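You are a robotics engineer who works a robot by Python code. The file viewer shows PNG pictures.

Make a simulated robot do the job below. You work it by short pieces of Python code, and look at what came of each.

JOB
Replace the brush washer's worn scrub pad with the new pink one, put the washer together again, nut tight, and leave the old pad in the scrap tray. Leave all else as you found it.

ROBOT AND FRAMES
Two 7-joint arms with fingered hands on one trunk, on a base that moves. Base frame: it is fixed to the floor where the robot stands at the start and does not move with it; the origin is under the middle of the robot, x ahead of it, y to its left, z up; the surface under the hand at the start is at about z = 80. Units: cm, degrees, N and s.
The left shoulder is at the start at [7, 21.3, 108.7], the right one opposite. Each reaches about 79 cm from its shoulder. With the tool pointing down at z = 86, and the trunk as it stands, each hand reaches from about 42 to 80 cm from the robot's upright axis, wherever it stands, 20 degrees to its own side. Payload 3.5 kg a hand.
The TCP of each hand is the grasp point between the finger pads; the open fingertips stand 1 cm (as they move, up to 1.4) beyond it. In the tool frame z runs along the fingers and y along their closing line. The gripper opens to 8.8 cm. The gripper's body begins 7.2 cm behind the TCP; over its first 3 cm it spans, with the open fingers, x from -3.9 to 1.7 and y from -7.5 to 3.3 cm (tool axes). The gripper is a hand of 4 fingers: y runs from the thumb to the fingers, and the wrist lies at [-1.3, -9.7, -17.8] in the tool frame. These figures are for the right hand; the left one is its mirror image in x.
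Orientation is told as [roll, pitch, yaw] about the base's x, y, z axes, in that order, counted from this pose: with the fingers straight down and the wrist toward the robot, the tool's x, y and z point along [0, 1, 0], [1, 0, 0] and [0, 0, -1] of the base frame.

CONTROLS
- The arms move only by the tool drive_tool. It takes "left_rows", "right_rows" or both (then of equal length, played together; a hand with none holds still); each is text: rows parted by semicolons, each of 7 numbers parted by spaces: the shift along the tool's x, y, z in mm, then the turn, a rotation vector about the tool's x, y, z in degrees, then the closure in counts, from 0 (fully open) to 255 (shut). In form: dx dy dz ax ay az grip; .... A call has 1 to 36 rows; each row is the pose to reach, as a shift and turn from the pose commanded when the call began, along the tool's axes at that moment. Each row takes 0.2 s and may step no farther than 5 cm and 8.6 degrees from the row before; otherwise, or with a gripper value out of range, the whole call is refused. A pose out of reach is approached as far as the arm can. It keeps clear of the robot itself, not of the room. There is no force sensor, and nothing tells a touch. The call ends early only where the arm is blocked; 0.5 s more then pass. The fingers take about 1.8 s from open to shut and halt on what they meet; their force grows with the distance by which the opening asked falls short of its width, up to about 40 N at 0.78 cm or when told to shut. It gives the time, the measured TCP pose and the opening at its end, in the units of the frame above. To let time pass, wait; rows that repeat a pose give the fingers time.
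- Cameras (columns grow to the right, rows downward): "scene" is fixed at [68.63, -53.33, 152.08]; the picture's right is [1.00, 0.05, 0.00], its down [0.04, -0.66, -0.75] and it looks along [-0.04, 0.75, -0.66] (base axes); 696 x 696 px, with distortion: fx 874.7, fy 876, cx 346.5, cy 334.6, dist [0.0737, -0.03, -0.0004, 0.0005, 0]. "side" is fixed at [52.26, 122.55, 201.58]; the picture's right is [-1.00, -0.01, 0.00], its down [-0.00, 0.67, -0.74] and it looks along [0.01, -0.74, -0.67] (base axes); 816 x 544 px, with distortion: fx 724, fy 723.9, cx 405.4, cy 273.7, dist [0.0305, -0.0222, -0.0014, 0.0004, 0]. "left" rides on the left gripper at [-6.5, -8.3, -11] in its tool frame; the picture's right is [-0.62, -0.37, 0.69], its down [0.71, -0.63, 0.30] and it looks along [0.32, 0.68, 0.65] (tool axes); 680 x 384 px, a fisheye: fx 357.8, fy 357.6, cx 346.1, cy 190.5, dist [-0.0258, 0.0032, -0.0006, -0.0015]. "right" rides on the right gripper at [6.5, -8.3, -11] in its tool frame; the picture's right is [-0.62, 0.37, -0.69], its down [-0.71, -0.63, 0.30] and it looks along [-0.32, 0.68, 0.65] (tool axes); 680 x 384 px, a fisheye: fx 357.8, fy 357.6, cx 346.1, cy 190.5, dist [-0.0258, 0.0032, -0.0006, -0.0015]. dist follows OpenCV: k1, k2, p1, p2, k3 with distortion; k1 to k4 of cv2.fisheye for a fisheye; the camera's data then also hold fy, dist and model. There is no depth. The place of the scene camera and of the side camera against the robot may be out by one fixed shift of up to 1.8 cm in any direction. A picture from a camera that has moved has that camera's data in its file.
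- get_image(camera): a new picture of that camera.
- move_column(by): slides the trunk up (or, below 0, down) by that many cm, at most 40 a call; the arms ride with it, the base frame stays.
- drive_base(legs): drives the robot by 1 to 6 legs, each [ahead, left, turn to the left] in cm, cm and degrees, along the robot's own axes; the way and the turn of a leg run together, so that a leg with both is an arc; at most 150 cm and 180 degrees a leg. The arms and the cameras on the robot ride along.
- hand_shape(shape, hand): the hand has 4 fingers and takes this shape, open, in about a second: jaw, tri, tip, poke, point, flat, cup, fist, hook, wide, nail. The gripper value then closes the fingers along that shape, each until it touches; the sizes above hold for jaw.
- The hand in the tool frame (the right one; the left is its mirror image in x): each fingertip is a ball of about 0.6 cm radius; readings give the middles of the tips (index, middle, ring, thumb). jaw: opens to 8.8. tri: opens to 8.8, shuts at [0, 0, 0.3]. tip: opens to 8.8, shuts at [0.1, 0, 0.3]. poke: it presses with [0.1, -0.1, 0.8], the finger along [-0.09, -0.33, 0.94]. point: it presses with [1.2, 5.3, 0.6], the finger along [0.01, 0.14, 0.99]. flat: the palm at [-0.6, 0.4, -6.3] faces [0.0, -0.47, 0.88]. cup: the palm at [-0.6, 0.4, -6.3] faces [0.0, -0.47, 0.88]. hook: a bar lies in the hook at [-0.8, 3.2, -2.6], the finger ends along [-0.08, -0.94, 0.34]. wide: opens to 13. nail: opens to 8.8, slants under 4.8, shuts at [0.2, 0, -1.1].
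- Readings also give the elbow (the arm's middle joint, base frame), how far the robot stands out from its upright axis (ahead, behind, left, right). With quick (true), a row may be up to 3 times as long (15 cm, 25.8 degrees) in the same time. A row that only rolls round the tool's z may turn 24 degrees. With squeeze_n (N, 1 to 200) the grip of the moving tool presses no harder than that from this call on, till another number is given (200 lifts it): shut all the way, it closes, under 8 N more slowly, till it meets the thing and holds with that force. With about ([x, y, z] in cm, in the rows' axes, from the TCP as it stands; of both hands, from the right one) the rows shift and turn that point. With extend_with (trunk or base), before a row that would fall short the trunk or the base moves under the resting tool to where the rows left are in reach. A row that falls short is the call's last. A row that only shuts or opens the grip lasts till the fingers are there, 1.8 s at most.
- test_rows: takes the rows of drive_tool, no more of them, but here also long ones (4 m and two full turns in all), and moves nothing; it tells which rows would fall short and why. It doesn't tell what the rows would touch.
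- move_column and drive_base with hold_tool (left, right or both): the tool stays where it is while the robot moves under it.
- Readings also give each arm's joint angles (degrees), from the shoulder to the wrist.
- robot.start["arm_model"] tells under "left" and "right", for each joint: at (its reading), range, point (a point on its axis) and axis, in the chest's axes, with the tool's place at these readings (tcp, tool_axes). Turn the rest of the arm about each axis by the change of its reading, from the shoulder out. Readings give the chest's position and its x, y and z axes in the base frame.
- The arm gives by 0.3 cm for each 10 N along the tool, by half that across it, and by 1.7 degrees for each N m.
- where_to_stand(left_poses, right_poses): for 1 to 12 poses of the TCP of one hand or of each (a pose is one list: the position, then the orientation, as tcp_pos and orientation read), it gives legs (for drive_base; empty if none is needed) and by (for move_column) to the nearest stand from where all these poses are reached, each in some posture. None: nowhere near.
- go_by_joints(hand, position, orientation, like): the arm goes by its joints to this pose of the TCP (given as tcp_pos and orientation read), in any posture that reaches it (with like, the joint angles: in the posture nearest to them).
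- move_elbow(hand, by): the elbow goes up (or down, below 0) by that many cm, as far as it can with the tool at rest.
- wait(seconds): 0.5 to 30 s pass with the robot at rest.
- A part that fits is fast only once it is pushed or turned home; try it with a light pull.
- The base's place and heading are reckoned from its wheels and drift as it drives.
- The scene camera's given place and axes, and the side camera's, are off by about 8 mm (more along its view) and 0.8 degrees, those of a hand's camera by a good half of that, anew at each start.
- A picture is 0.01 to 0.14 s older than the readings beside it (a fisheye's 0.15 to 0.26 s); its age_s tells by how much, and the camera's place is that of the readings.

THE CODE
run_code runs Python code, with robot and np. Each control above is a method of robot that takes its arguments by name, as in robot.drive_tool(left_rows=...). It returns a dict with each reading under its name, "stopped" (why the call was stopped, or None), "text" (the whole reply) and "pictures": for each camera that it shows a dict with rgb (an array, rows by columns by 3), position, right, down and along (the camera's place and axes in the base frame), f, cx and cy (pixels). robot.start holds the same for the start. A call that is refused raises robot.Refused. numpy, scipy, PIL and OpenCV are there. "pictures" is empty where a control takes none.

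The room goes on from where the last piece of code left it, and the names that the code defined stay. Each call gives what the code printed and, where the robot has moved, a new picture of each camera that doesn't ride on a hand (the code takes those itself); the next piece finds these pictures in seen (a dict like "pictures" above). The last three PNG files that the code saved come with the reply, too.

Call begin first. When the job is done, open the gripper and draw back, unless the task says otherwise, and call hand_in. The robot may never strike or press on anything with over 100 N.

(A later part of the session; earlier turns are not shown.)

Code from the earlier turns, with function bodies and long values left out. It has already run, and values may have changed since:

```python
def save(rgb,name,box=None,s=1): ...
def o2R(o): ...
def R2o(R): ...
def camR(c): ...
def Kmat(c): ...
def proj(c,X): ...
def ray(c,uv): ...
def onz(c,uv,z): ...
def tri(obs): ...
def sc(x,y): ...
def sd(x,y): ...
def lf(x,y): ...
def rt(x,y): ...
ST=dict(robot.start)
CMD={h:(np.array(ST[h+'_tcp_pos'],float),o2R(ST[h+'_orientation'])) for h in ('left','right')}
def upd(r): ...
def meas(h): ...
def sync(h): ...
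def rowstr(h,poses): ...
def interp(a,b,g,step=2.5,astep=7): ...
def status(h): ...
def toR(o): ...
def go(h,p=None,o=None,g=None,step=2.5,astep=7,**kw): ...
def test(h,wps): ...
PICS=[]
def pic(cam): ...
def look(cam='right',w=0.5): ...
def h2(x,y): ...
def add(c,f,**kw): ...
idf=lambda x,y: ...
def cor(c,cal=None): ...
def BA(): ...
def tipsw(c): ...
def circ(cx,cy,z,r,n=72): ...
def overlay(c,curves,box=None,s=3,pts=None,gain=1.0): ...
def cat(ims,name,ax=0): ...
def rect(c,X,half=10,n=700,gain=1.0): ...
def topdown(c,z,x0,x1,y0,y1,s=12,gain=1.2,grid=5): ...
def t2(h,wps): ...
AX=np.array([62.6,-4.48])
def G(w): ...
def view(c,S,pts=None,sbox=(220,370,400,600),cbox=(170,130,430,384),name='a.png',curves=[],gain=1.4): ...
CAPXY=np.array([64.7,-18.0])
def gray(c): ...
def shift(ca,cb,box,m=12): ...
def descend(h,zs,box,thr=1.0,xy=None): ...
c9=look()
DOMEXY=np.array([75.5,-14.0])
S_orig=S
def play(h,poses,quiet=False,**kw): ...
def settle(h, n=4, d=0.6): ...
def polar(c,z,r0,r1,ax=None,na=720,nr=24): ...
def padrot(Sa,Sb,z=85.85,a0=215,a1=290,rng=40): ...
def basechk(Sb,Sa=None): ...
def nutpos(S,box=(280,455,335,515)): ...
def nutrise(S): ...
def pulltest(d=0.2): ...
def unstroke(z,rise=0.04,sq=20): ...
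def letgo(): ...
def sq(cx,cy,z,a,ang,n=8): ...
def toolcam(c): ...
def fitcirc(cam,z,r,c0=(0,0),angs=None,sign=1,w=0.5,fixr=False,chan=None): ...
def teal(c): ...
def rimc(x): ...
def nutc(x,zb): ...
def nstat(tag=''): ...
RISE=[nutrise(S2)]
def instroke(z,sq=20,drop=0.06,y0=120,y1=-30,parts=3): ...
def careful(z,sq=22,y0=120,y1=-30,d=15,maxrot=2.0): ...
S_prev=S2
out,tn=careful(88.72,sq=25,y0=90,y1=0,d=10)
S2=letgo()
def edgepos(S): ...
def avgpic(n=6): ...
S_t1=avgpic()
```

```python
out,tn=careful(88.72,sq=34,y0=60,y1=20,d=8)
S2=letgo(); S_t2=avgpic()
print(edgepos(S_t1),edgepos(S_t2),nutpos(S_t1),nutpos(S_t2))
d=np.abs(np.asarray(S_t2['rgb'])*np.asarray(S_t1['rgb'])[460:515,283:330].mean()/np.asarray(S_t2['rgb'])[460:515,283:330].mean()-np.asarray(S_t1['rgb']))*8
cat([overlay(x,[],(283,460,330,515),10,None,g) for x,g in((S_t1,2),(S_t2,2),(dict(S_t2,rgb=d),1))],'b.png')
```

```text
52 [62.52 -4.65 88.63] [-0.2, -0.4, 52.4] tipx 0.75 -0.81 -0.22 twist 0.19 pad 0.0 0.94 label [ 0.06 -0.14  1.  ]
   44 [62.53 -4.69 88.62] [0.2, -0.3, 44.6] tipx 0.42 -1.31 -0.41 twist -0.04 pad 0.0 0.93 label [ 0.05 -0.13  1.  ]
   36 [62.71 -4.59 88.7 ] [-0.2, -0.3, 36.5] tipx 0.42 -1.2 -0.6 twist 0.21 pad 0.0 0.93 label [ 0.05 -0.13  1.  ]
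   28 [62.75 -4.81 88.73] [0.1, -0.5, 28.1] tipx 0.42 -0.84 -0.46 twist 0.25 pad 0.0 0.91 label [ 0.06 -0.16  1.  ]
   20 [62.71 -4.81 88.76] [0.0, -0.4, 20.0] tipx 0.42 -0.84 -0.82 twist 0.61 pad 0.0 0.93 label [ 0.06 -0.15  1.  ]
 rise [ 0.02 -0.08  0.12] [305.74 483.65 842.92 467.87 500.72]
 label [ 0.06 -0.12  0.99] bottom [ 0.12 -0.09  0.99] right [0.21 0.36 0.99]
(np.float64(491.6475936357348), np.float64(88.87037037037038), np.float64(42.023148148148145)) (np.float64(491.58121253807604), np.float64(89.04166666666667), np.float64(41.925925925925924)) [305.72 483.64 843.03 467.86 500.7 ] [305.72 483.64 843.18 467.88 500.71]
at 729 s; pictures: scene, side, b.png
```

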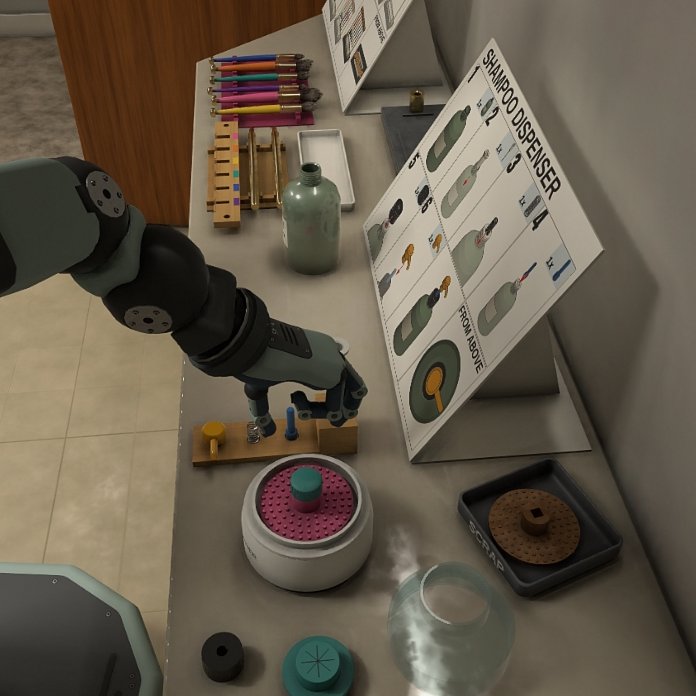

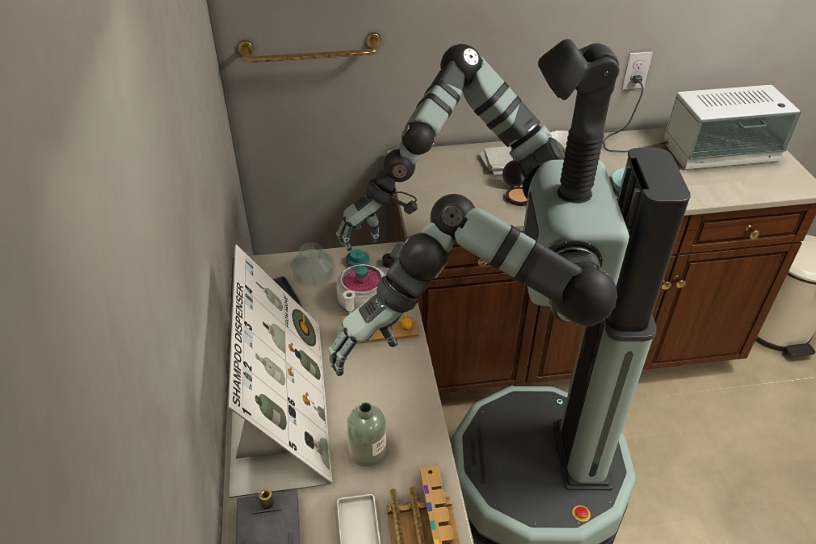

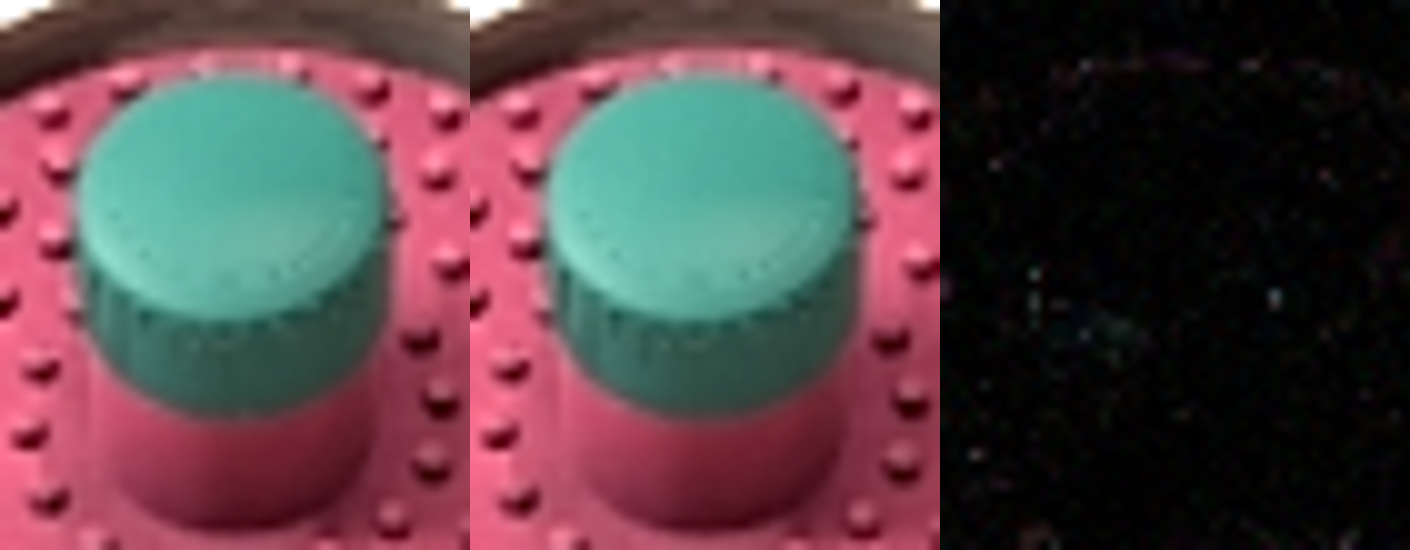

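```python
go('right',(*DOMEXY,97),(0,0,20),g=G(7.8),quiet=True)
go('right',(*DOMEXY,90),step=1.5); c=look(); S=pic('scene')
def domecv(xy,zb): return [circ(*xy,zb+7.45,2.75),circ(*xy,zb+5.55,2.75),circ(*xy,zb+3.05,5.3),circ(*xy,zb,5.3)]
view(c,S_t2|{'rgb':S2['rgb']},None,curves=domecv(DOMEXY+[.15,.05],80.05),cbox=(130,130,400,384),sbox=(370,545,530,696))
cat([topdown(x,87.5,DOMEXY[0]-4,DOMEXY[0]+4,DOMEXY[1]-4,DOMEXY[1]+4,70,1.4,1) for x in(c,S2)],'b.png')
```

```text
right t 732.5 pos [ 75.45 -13.94  89.95] ori [0.0, -0.2, 20.1] gap 7.87 err [-0.05  0.06 -0.05] 0.2 J [120.9, 28.0, 45.2, 85.2, 32.5, -5.5, -47.0] stop None
at 733 s; pictures: scene, side, a.png, b.png
```

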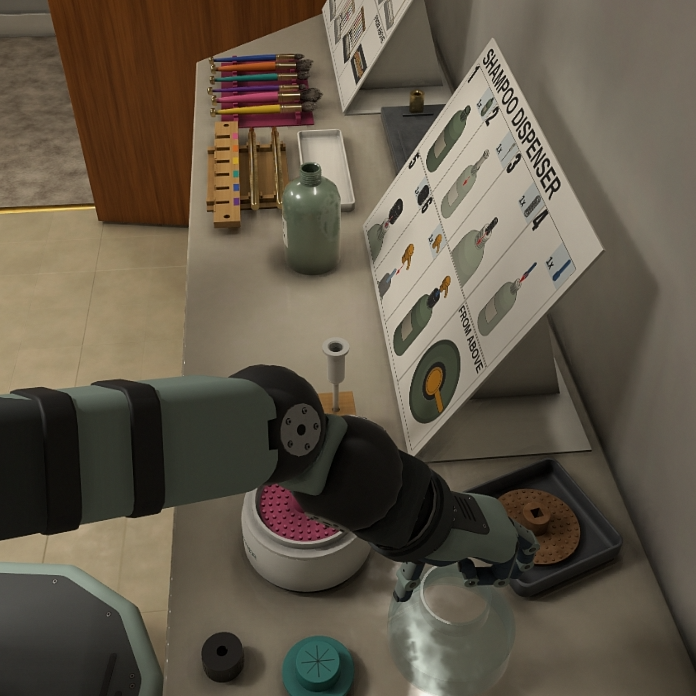

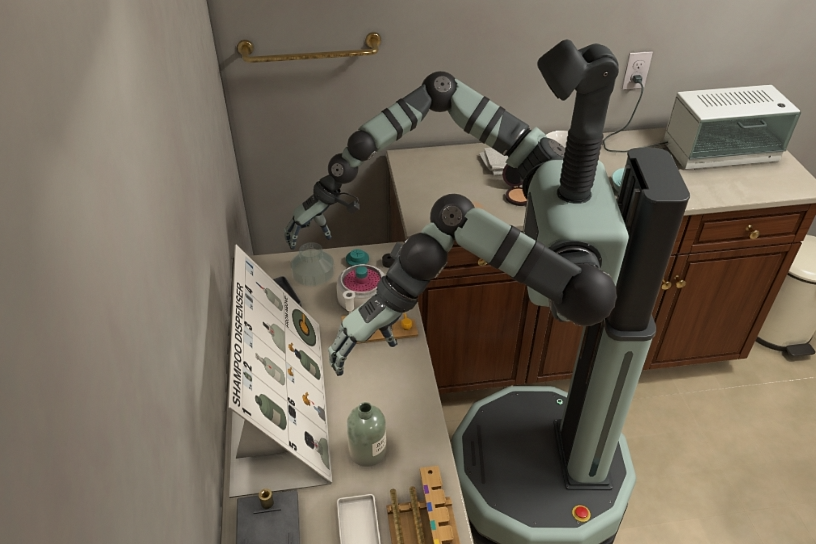

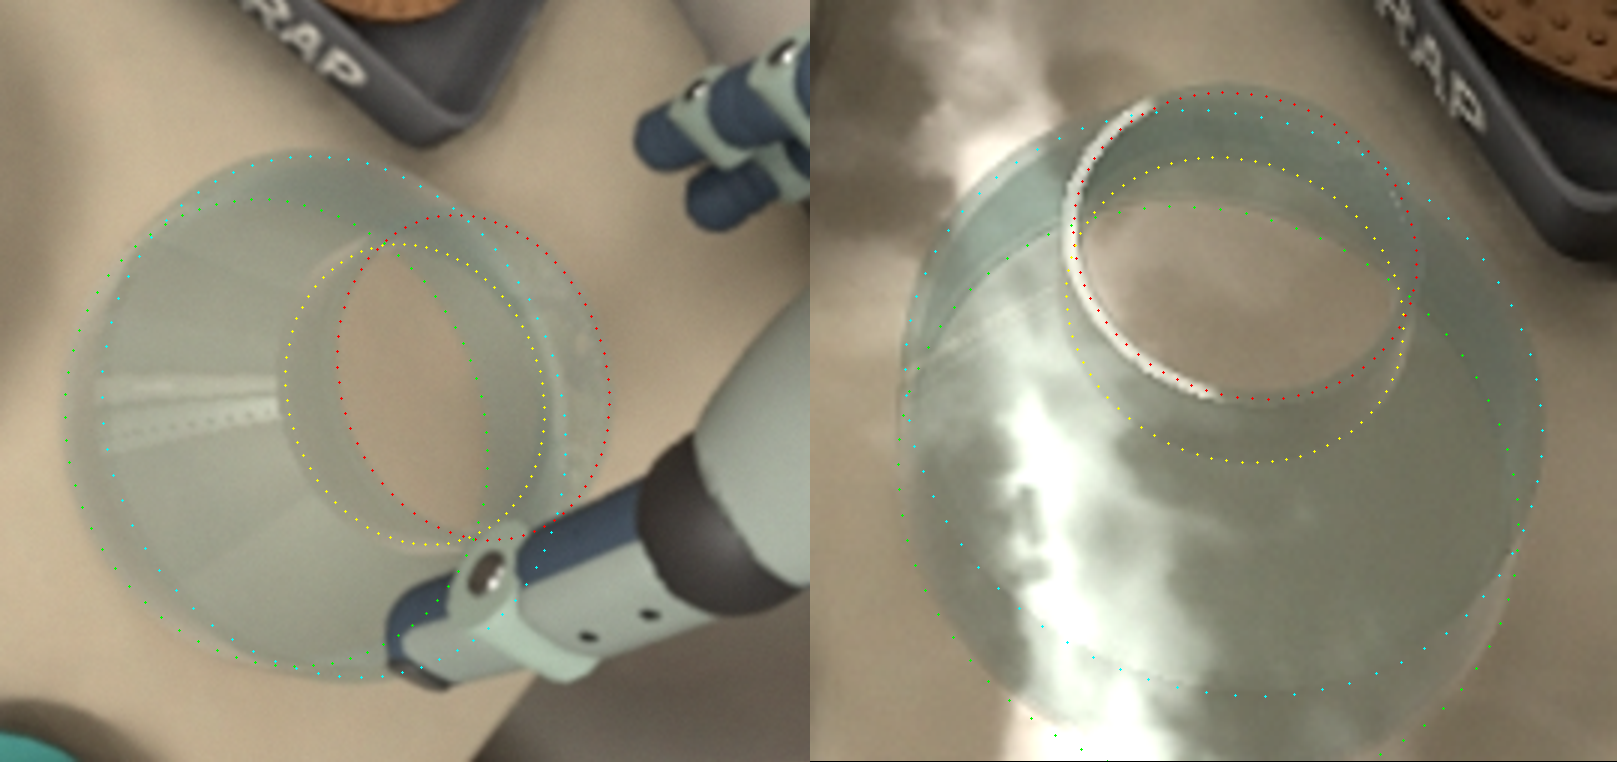

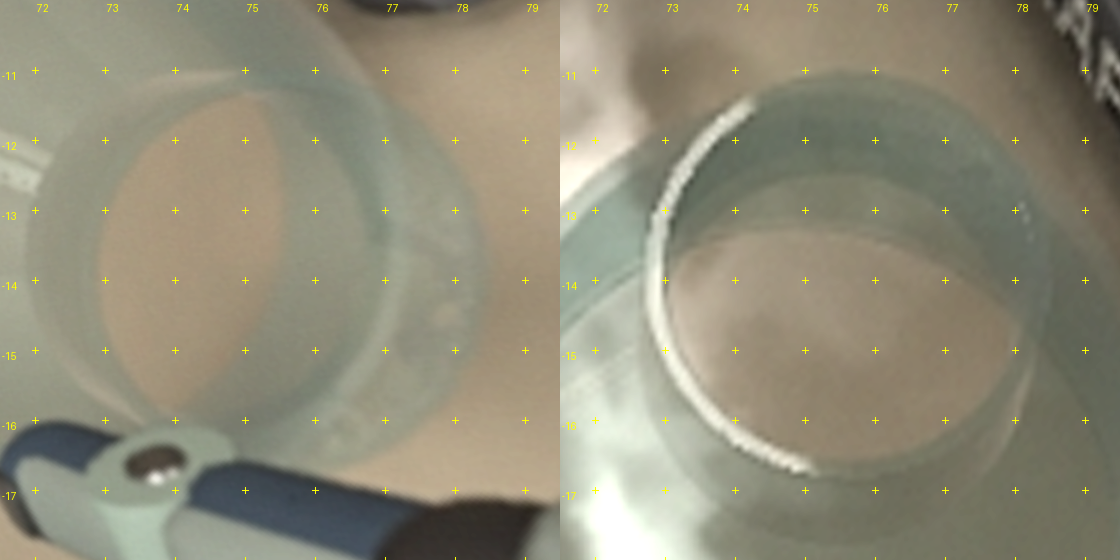

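```python
DX=np.array([75.6,-13.97])
go('right',(*DX,86.85),step=0.7)
d0=look()
go('right',g=255,squeeze_n=12); upd(robot.wait(seconds=1.0)); print(ST['right_fingertips'],ST['right_finger_gap'])
d1=pic('right')
go('right',(*DX,89),step=0.5); d2=look(); print(ST['right_fingertips'],ST['right_finger_gap'])
cvt=domecv((0,0),-6.8)
cat([overlay(toolcam(x),cvt,(160,140,400,384),2.2,None,1.4) for x in(d0,d1,d2)],'a.png')
```

```text
right t 734.3 pos [ 75.8  -14.2   87.07] ori [0.0, -0.2, 20.1] gap 7.87 err [ 0.2  -0.23  0.22] 0.2 J [117.3, 27.6, 44.1, 84.5, 29.6, -3.1, -47.6] stop None
right t 736.5 pos [ 75.79 -14.21  87.07] ori [0.0, -0.2, 20.1] gap 5.28 err [ 0.19 -0.24  0.22] 0.2 J [117.3, 27.7, 44.1, 84.5, 29.6, -3.1, -47.6] stop None
[[0.66, 3.27, 0.42], [-0.71, 3.08, 0.31], [-2.12, -0.56, -5.35], [-0.04, -3.14, 0.3]] 5.2
right t 738.9 pos [ 75.6  -13.99  89.02] ori [0.0, -0.2, 20.0] gap 5.2 err [ 0.   -0.02  0.02] 0.2 J [120.0, 27.6, 44.4, 84.8, 31.3, -5.0, -46.9] stop None
[[0.66, 3.27, 0.42], [-0.71, 3.08, 0.31], [-2.11, -0.42, -5.51], [-0.04, -3.14, 0.3]] 5.2
at 739 s; pictures: scene, side, a.png
```

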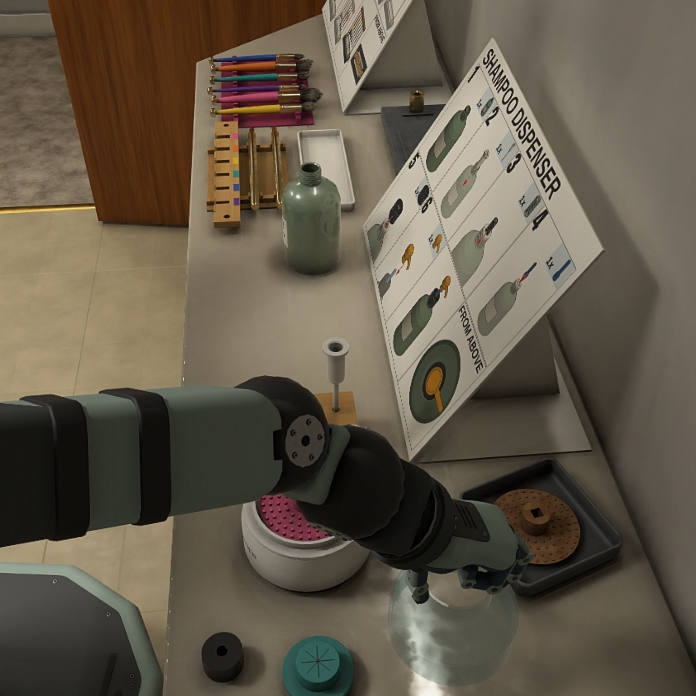

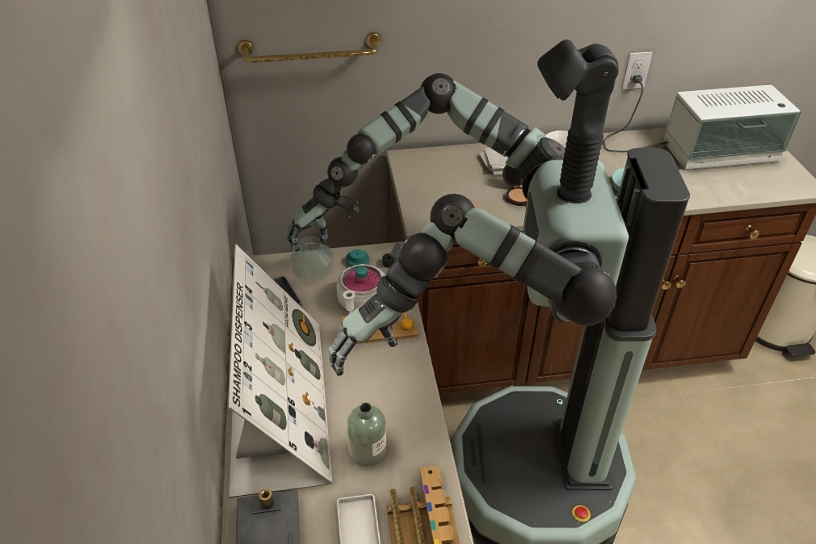

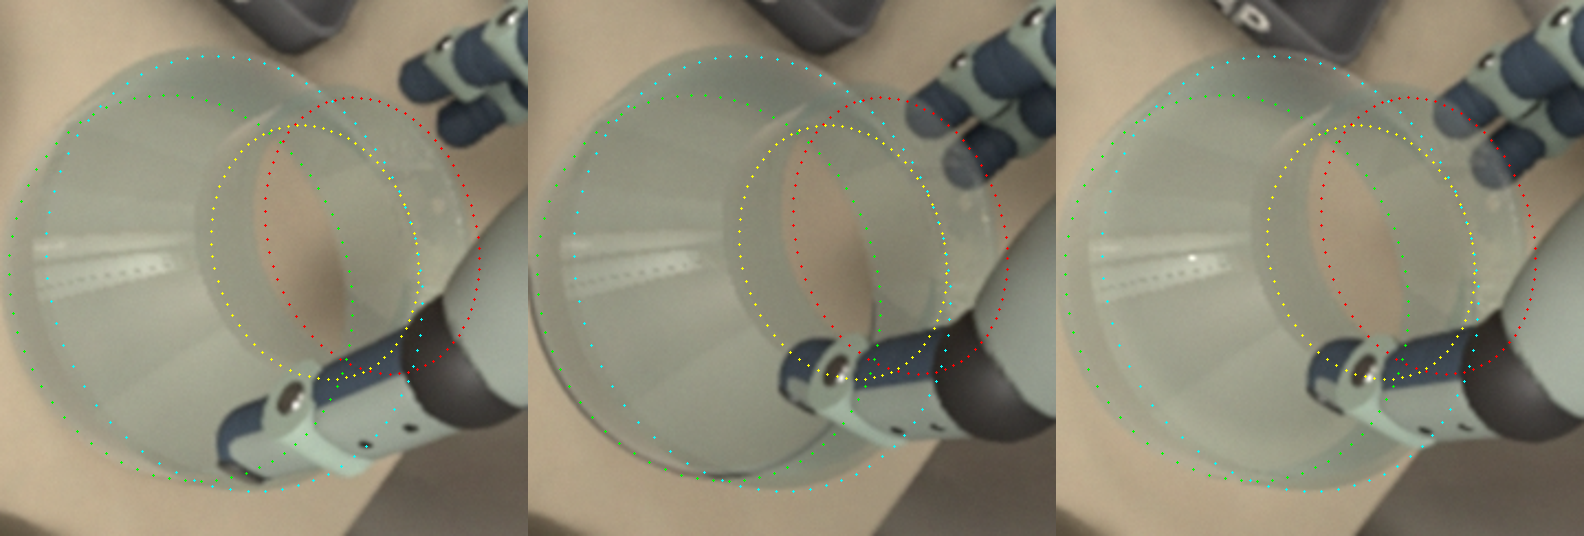

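```python
go('right',(*DX,99),step=1.5,quiet=True)
DA=np.array([62.78,-4.68])
go('right',(*DA,99),step=1.5,quiet=True)
go('right',(*DA,94.6),step=0.8); c=look(); S=avgpic(3); print(ST['right_fingertips'],ST['right_finger_gap'])
zb=c['tcp'][0][2]-7.02
cvs=[circ(*AX,zb,5.35),circ(*AX,zb+3.05,5.35),circ(*AX,zb+7.45,2.85),circ(*AX,86.75,4.68)]
cat([overlay(S,cvs,(235,400,380,570),5,None,1.5),overlay(S,[],(235,400,380,570),5,None,1.5)],'a.png')
zt=c['tcp'][0][2]; rc=rimc(c); print(rc)
cat([overlay(toolcam(c),[circ(0,0,-7.02,5.35),circ(0,0,-3.97,5.35),circ(0,0,0.43,2.85),circ(0,0,86.75-zt,4.68)],(140,140,400,384),3,None,1.4),overlay(c,[],(140,140,400,384),3,None,1.4)],'b.png')
```

```text
right t 745.5 pos [62.87 -4.78 94.74] ori [0.1, -0.3, 20.0] gap 5.18 err [ 0.09 -0.1   0.14] 0.3 J [134.6, 24.8, 53.8, 115.7, 45.1, 5.1, -20.8] stop None
[[0.66, 3.27, 0.42], [-0.65, 3.07, 0.42], [-2.19, -0.28, -5.51], [-0.04, -3.14, 0.29]] 5.18
[-0.22  0.39]
at 746 s; pictures: scene, side, a.png, b.png
```

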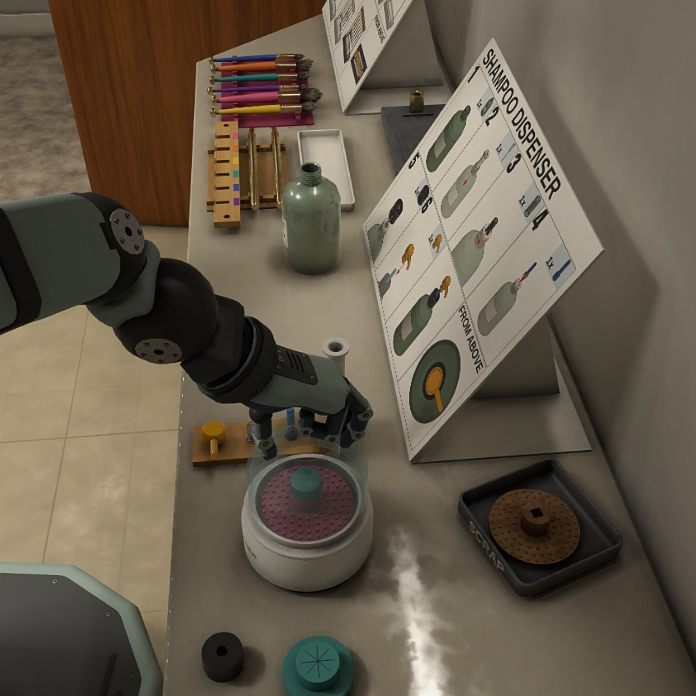

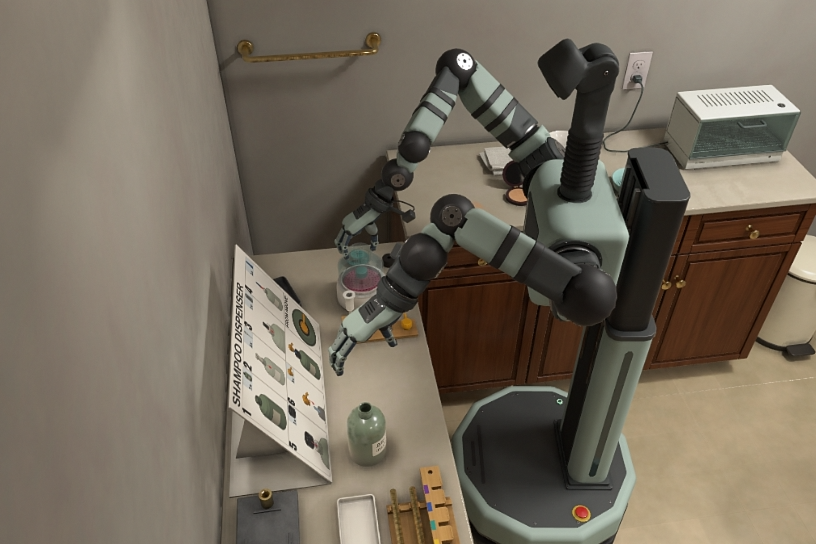

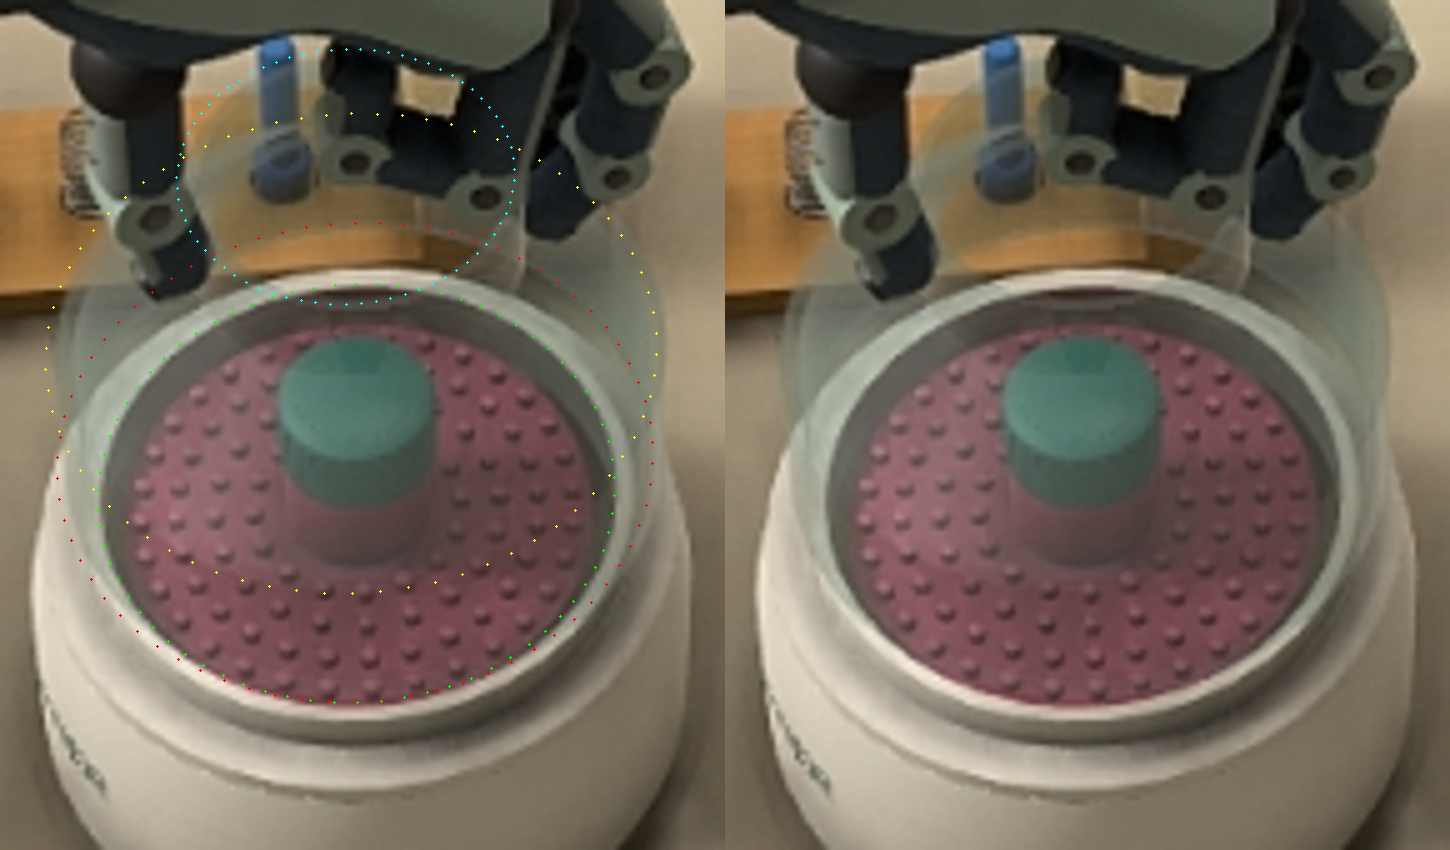

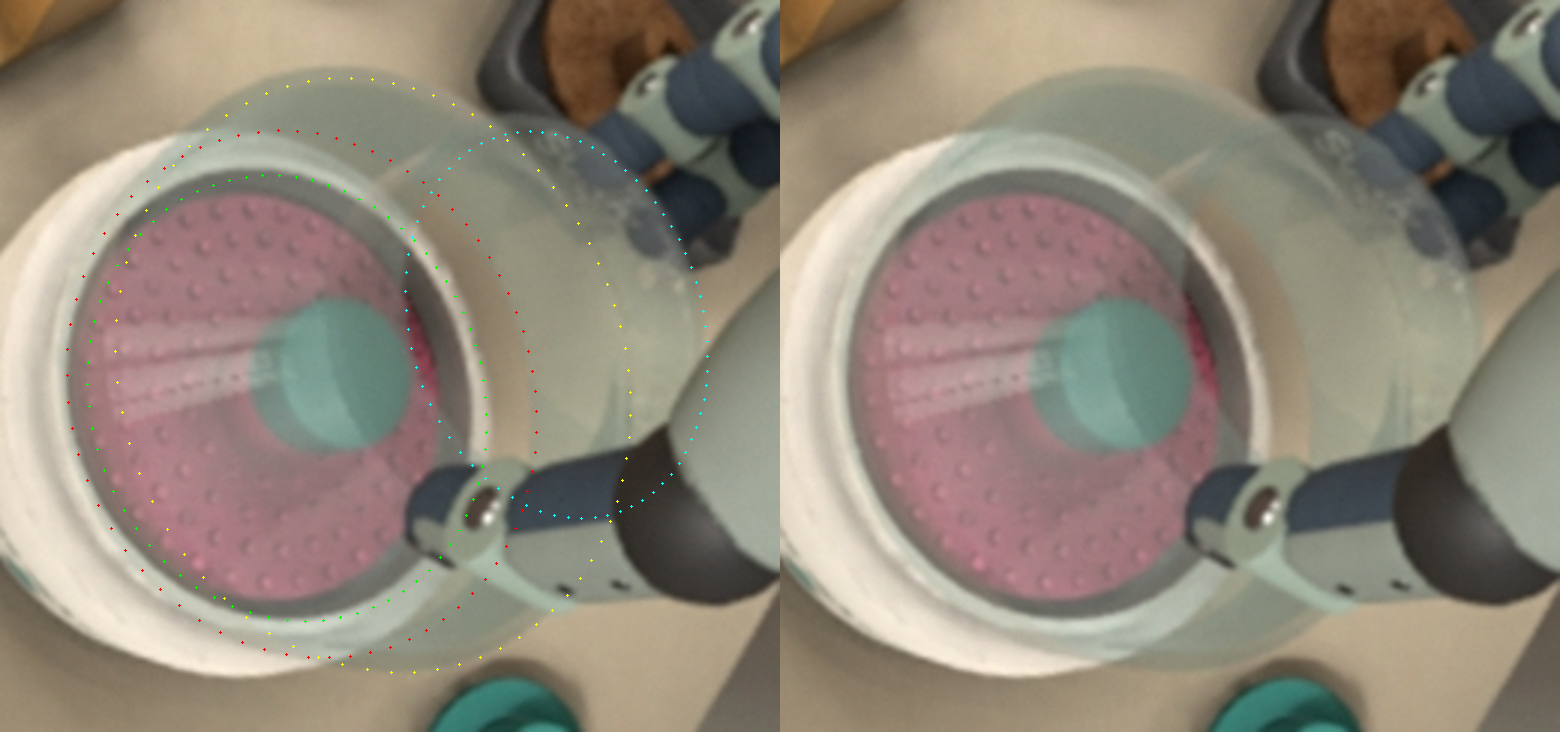

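```python
DA=np.array([62.62,-4.63])
go('right',(*DA,94.1),step=0.3)
for z in (93.8,93.55,93.3,93.05,92.85,92.65,92.5):
    go('right',(*DA,z),quiet=True); c=look()
    print(z,'err',meas('right')[0]-CMD['right'][0],ST['right_orientation'],ST['right_fingertips'])
    if meas('right')[0][2]-z>0.27: print('held');break
S=avgpic(3); basechk(S)
Sref=[x for x in PICS if x['cam']=='scene' and x['id']>c9['id']][0]
cat([overlay(x,[],(235,400,380,570),5,None,1.5) for x in(Sref,S)],'a.png')
overlay(c,[],(140,140,400,384),3,None,1.4).save('b.png')
```

```text
right t 746.6 pos [62.68 -4.77 94.25] ori [0.1, -0.3, 20.0] gap 5.18 err [ 0.06 -0.14  0.15] 0.3 J [134.1, 24.6, 53.6, 116.3, 44.9, 6.1, -20.4] stop None
93.8 err [ 0.01 -0.14  0.1 ] [-0.1, -0.2, 20.1] [[0.66, 3.27, 0.42], [-0.65, 3.07, 0.42], [-2.19, -0.28, -5.51], [-0.04, -3.14, 0.29]]
93.55 err [ 0.   -0.06  0.12] [-0.1, -0.2, 20.1] [[0.66, 3.27, 0.42], [-0.65, 3.07, 0.42], [-2.19, -0.28, -5.51], [0.08, -3.24, 0.33]]
93.3 err [ 0.03 -0.2   0.13] [0.0, -0.2, 20.1] [[0.68, 3.25, 0.43], [-0.65, 3.07, 0.42], [-2.19, -0.28, -5.51], [0.12, -3.21, 0.27]]
93.05 err [ 0.02 -0.12  0.12] [0.0, -0.2, 20.1] [[0.68, 3.25, 0.43], [-0.65, 3.07, 0.42], [-2.19, -0.28, -5.51], [-0.13, -3.26, 0.3]]
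92.85 err [ 0.04 -0.17  0.13] [0.0, -0.3, 20.1] [[0.68, 3.25, 0.43], [-0.65, 3.07, 0.42], [-2.19, -0.28, -5.51], [-0.13, -3.26, 0.3]]
92.65 err [-0.01 -0.17  0.23] [0.0, -0.3, 20.2] [[0.68, 3.25, 0.43], [-0.65, 3.07, 0.42], [-2.19, -0.28, -5.51], [0.08, -3.26, 0.24]]
92.5 err [ 0.06 -0.18  0.13] [0.0, -0.3, 20.2] [[0.68, 3.25, 0.43], [-0.65, 3.07, 0.42], [-2.19, -0.28, -5.51], [0.08, -3.26, 0.24]]
 label [ 0.04 -0.12  1.  ] bottom [ 0.16 -0.09  0.99] right [-0.2   0.57  0.96]
at 754 s; pictures: scene, side, a.png, b.png
```

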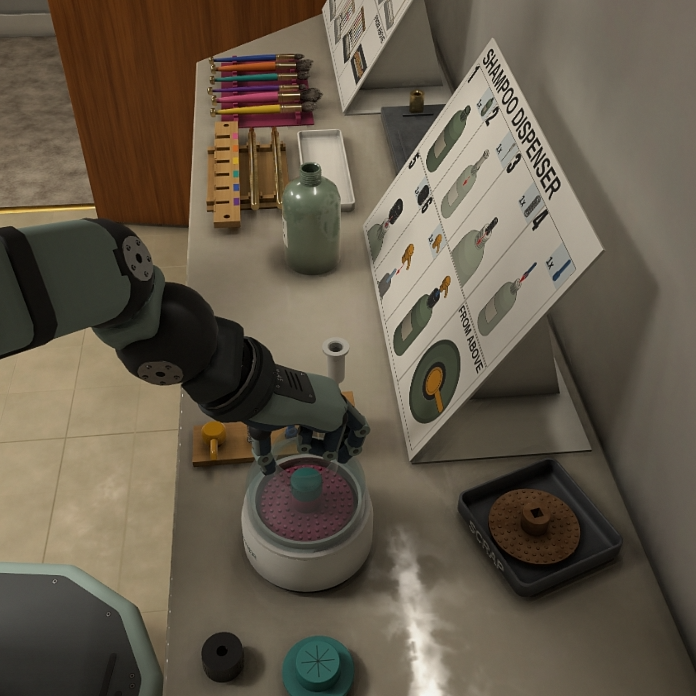

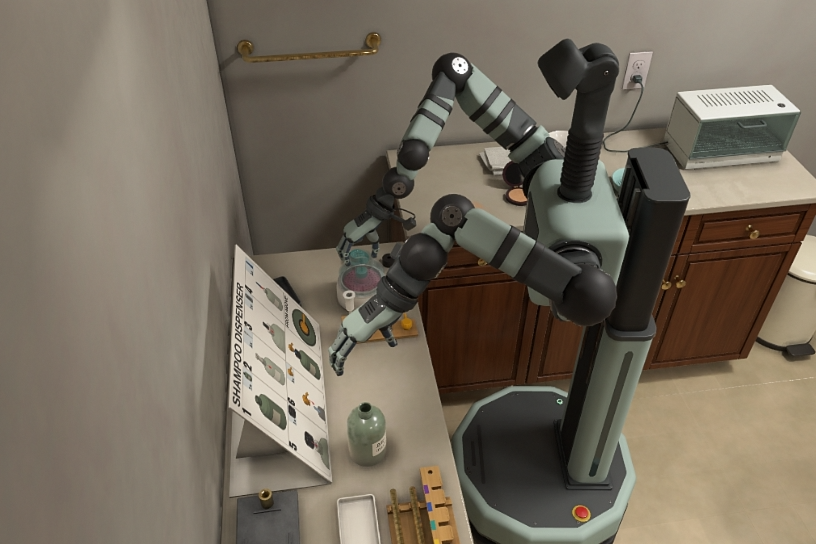

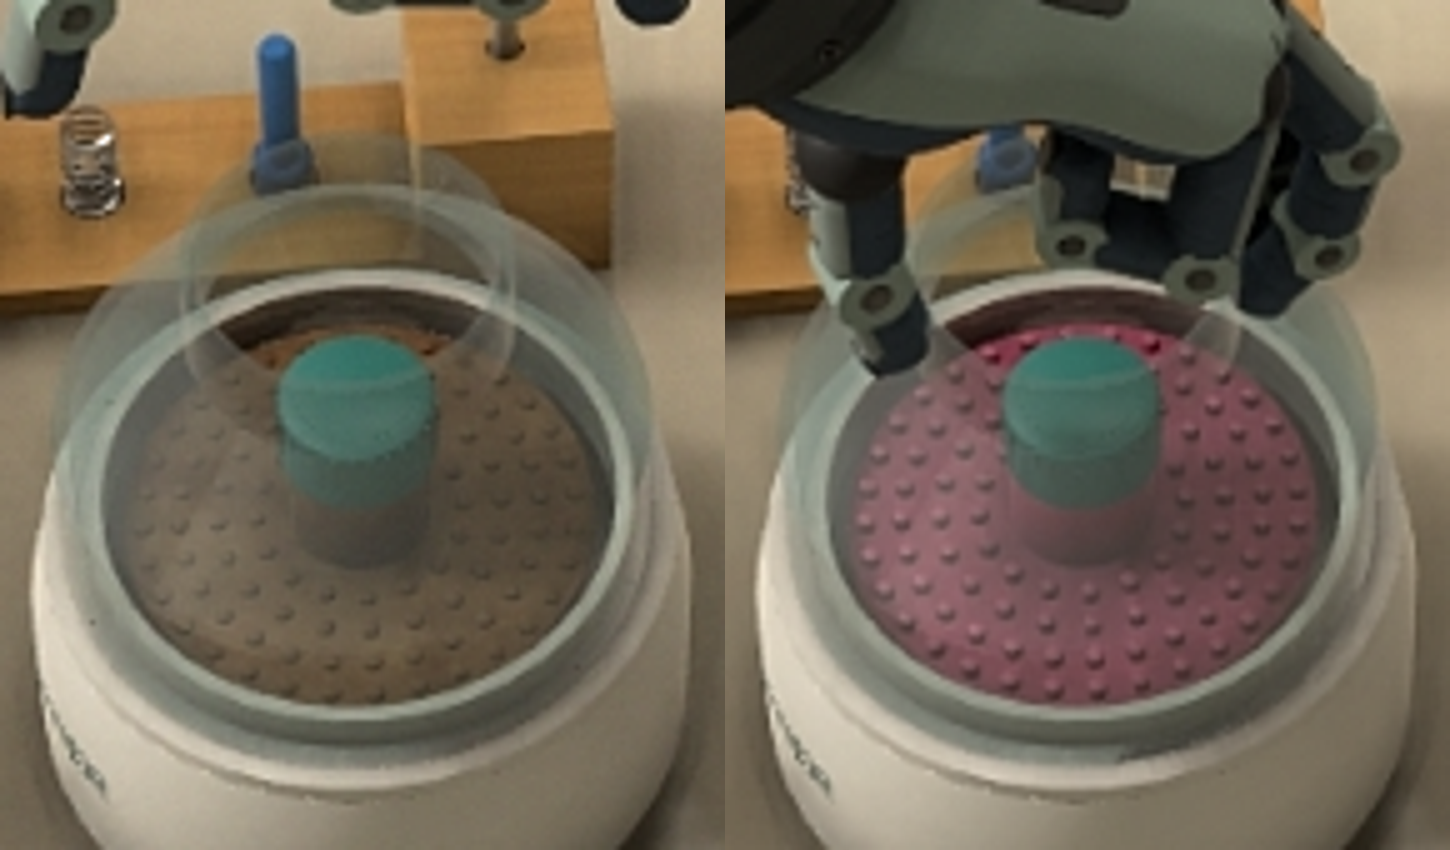

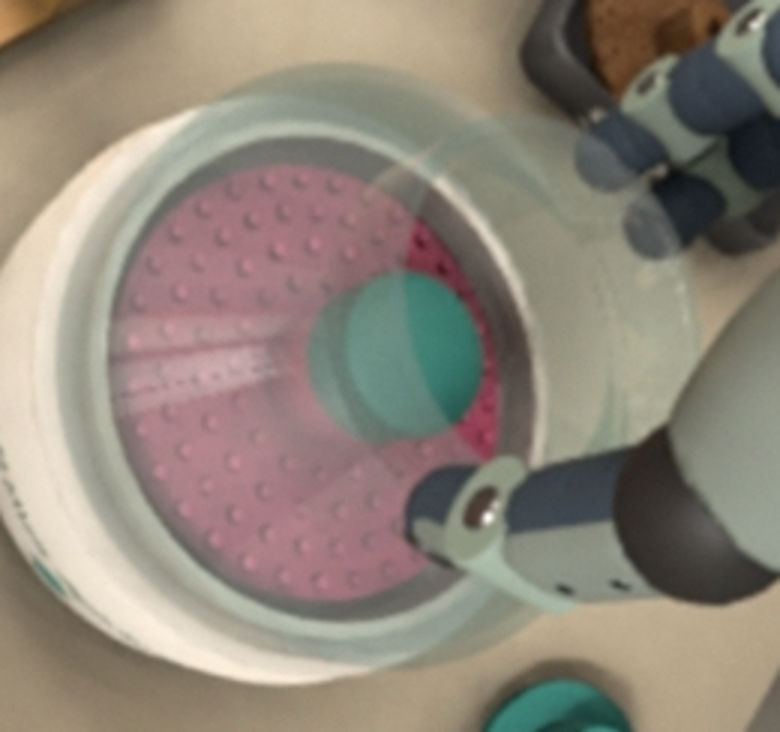

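```python
for z in (92.35,92.2):
    go('right',(*DA,z),quiet=True); c=look()
    print(z,'err',meas('right')[0]-CMD['right'][0],ST['right_orientation'],ST['right_fingertips'])
    if meas('right')[0][2]-z>0.27: print('held');break
go('right',(*DA,92.5),quiet=True)
go('right',g=G(7.8),quiet=True); upd(robot.wait(seconds=0.5))
go('right',(*DA,95),step=0.8,quiet=True)
go('right',(*AX,99),step=1.5); c=look(); S=avgpic(3); basechk(S); c_dome=c; S_dome=S
cat([overlay(x,[],(235,400,380,570),5,None,1.5) for x in(Sref,S)],'a.png')
cat([overlay(x,[],(110,180,330,384),3.2,None,1.4) for x in(c9,c)],'b.png')
```

```text
92.35 err [ 0.03 -0.17  0.11] [0.1, -0.3, 20.0] [[0.68, 3.25, 0.43], [-0.65, 3.07, 0.42], [-2.19, -0.28, -5.51], [0.08, -3.26, 0.24]]
92.2 err [ 0.04 -0.16  0.23] [0.0, -0.3, 19.9] [[0.68, 3.25, 0.43], [-0.65, 3.07, 0.42], [-2.19, -0.28, -5.51], [0.08, -3.26, 0.24]]
right t 760.4 pos [62.66 -4.61 99.28] ori [-0.1, -0.3, 20.0] gap 7.84 err [ 0.06 -0.13  0.28] 0.3 J [139.8, 25.3, 56.6, 113.7, 48.2, -2.3, -20.7] stop None
 label [ 0.04 -0.08  1.  ] bottom [ 0.14 -0.09  0.99] right [-0.19  0.58  0.97]
at 761 s; pictures: scene, side, a.png, b.png
```

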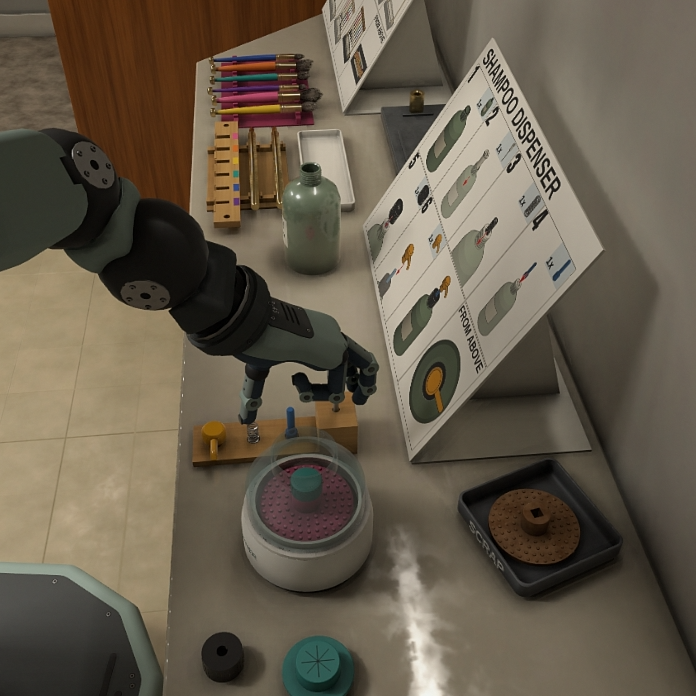

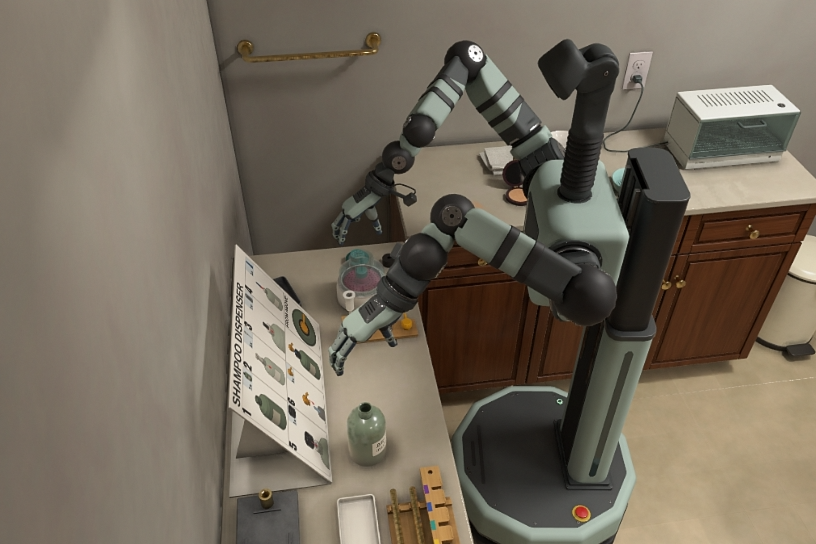

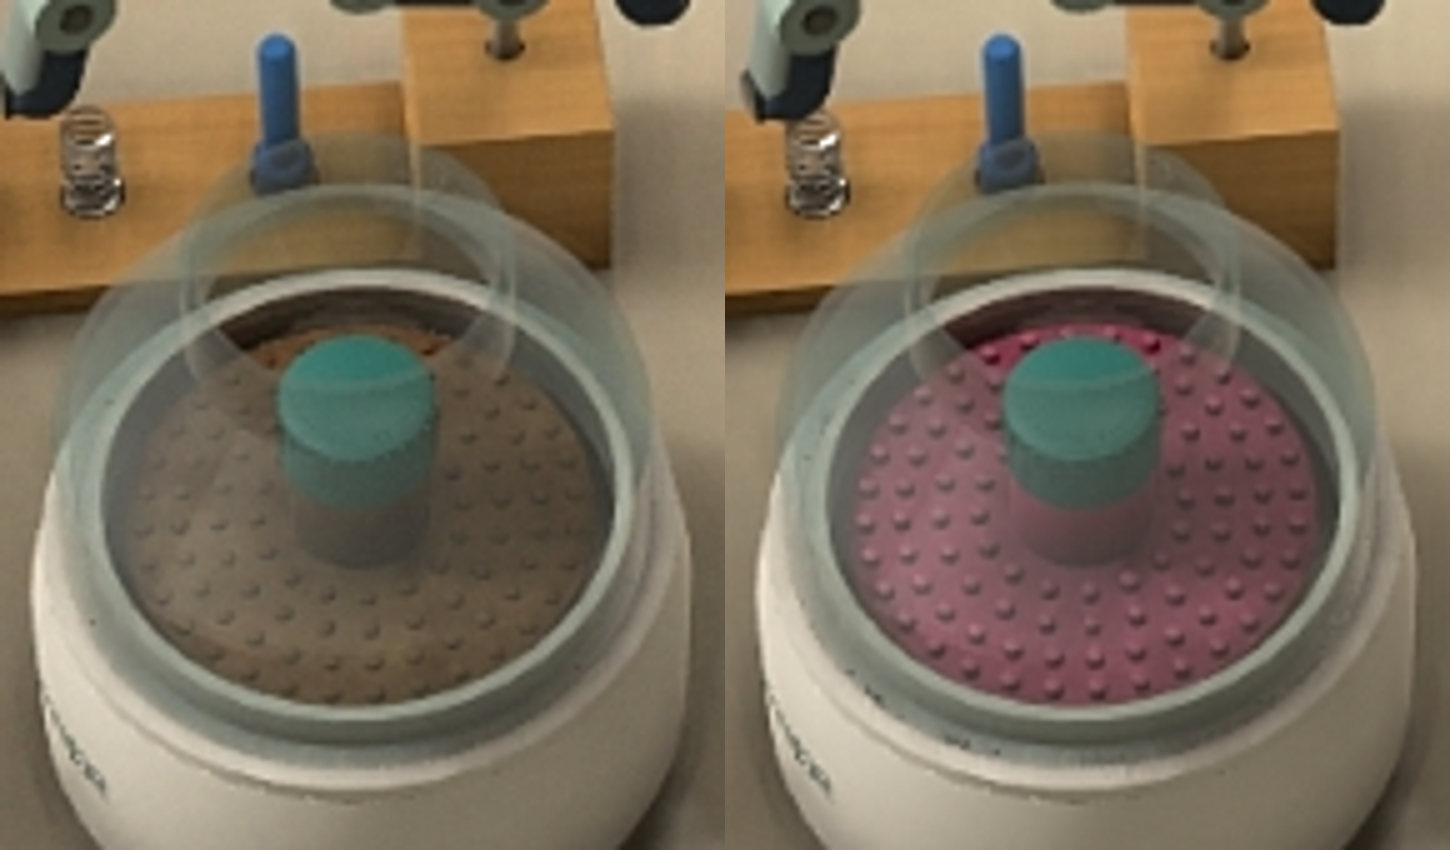

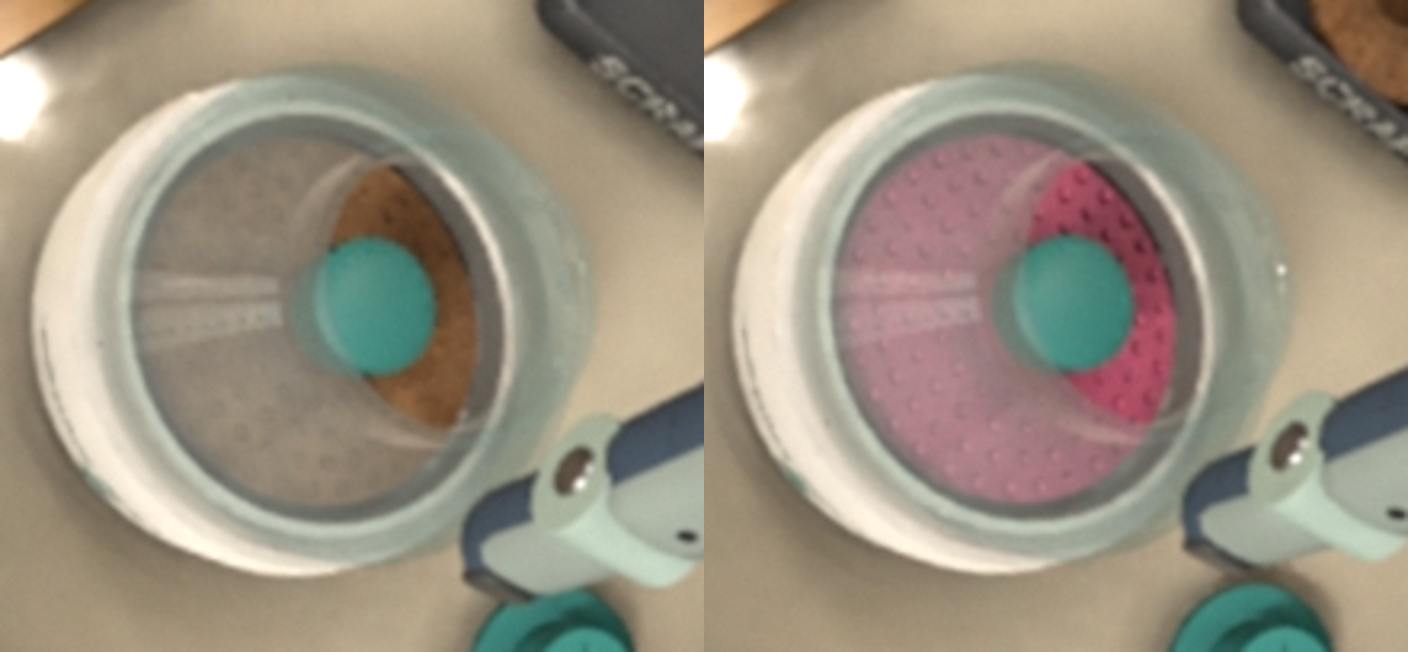

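```python
CMD['right']=(CMD['right'][0]+np.array([.04,-.12,.12]),CMD['right'][1])
go('right',(*CAPXY,99),g=G(5.4),quiet=True)
go('right',(*CAPXY,85),step=2); c=look()
cat([topdown(x,82.95,CAPXY[0]-3.5,CAPXY[0]+3.5,CAPXY[1]-3.5,CAPXY[1]+3.5,80,1.4,1) for x in(c,S_dome)],'a.png')
```

```text
right t 765.1 pos [ 64.81 -18.25  84.98] ori [0.0, -0.2, 20.1] gap 5.6 err [ 0.11 -0.25 -0.02] 0.2 J [124.5, 46.0, 40.6, 113.9, 32.0, 12.7, -49.1] stop None
at 766 s; pictures: scene, side, a.png
```

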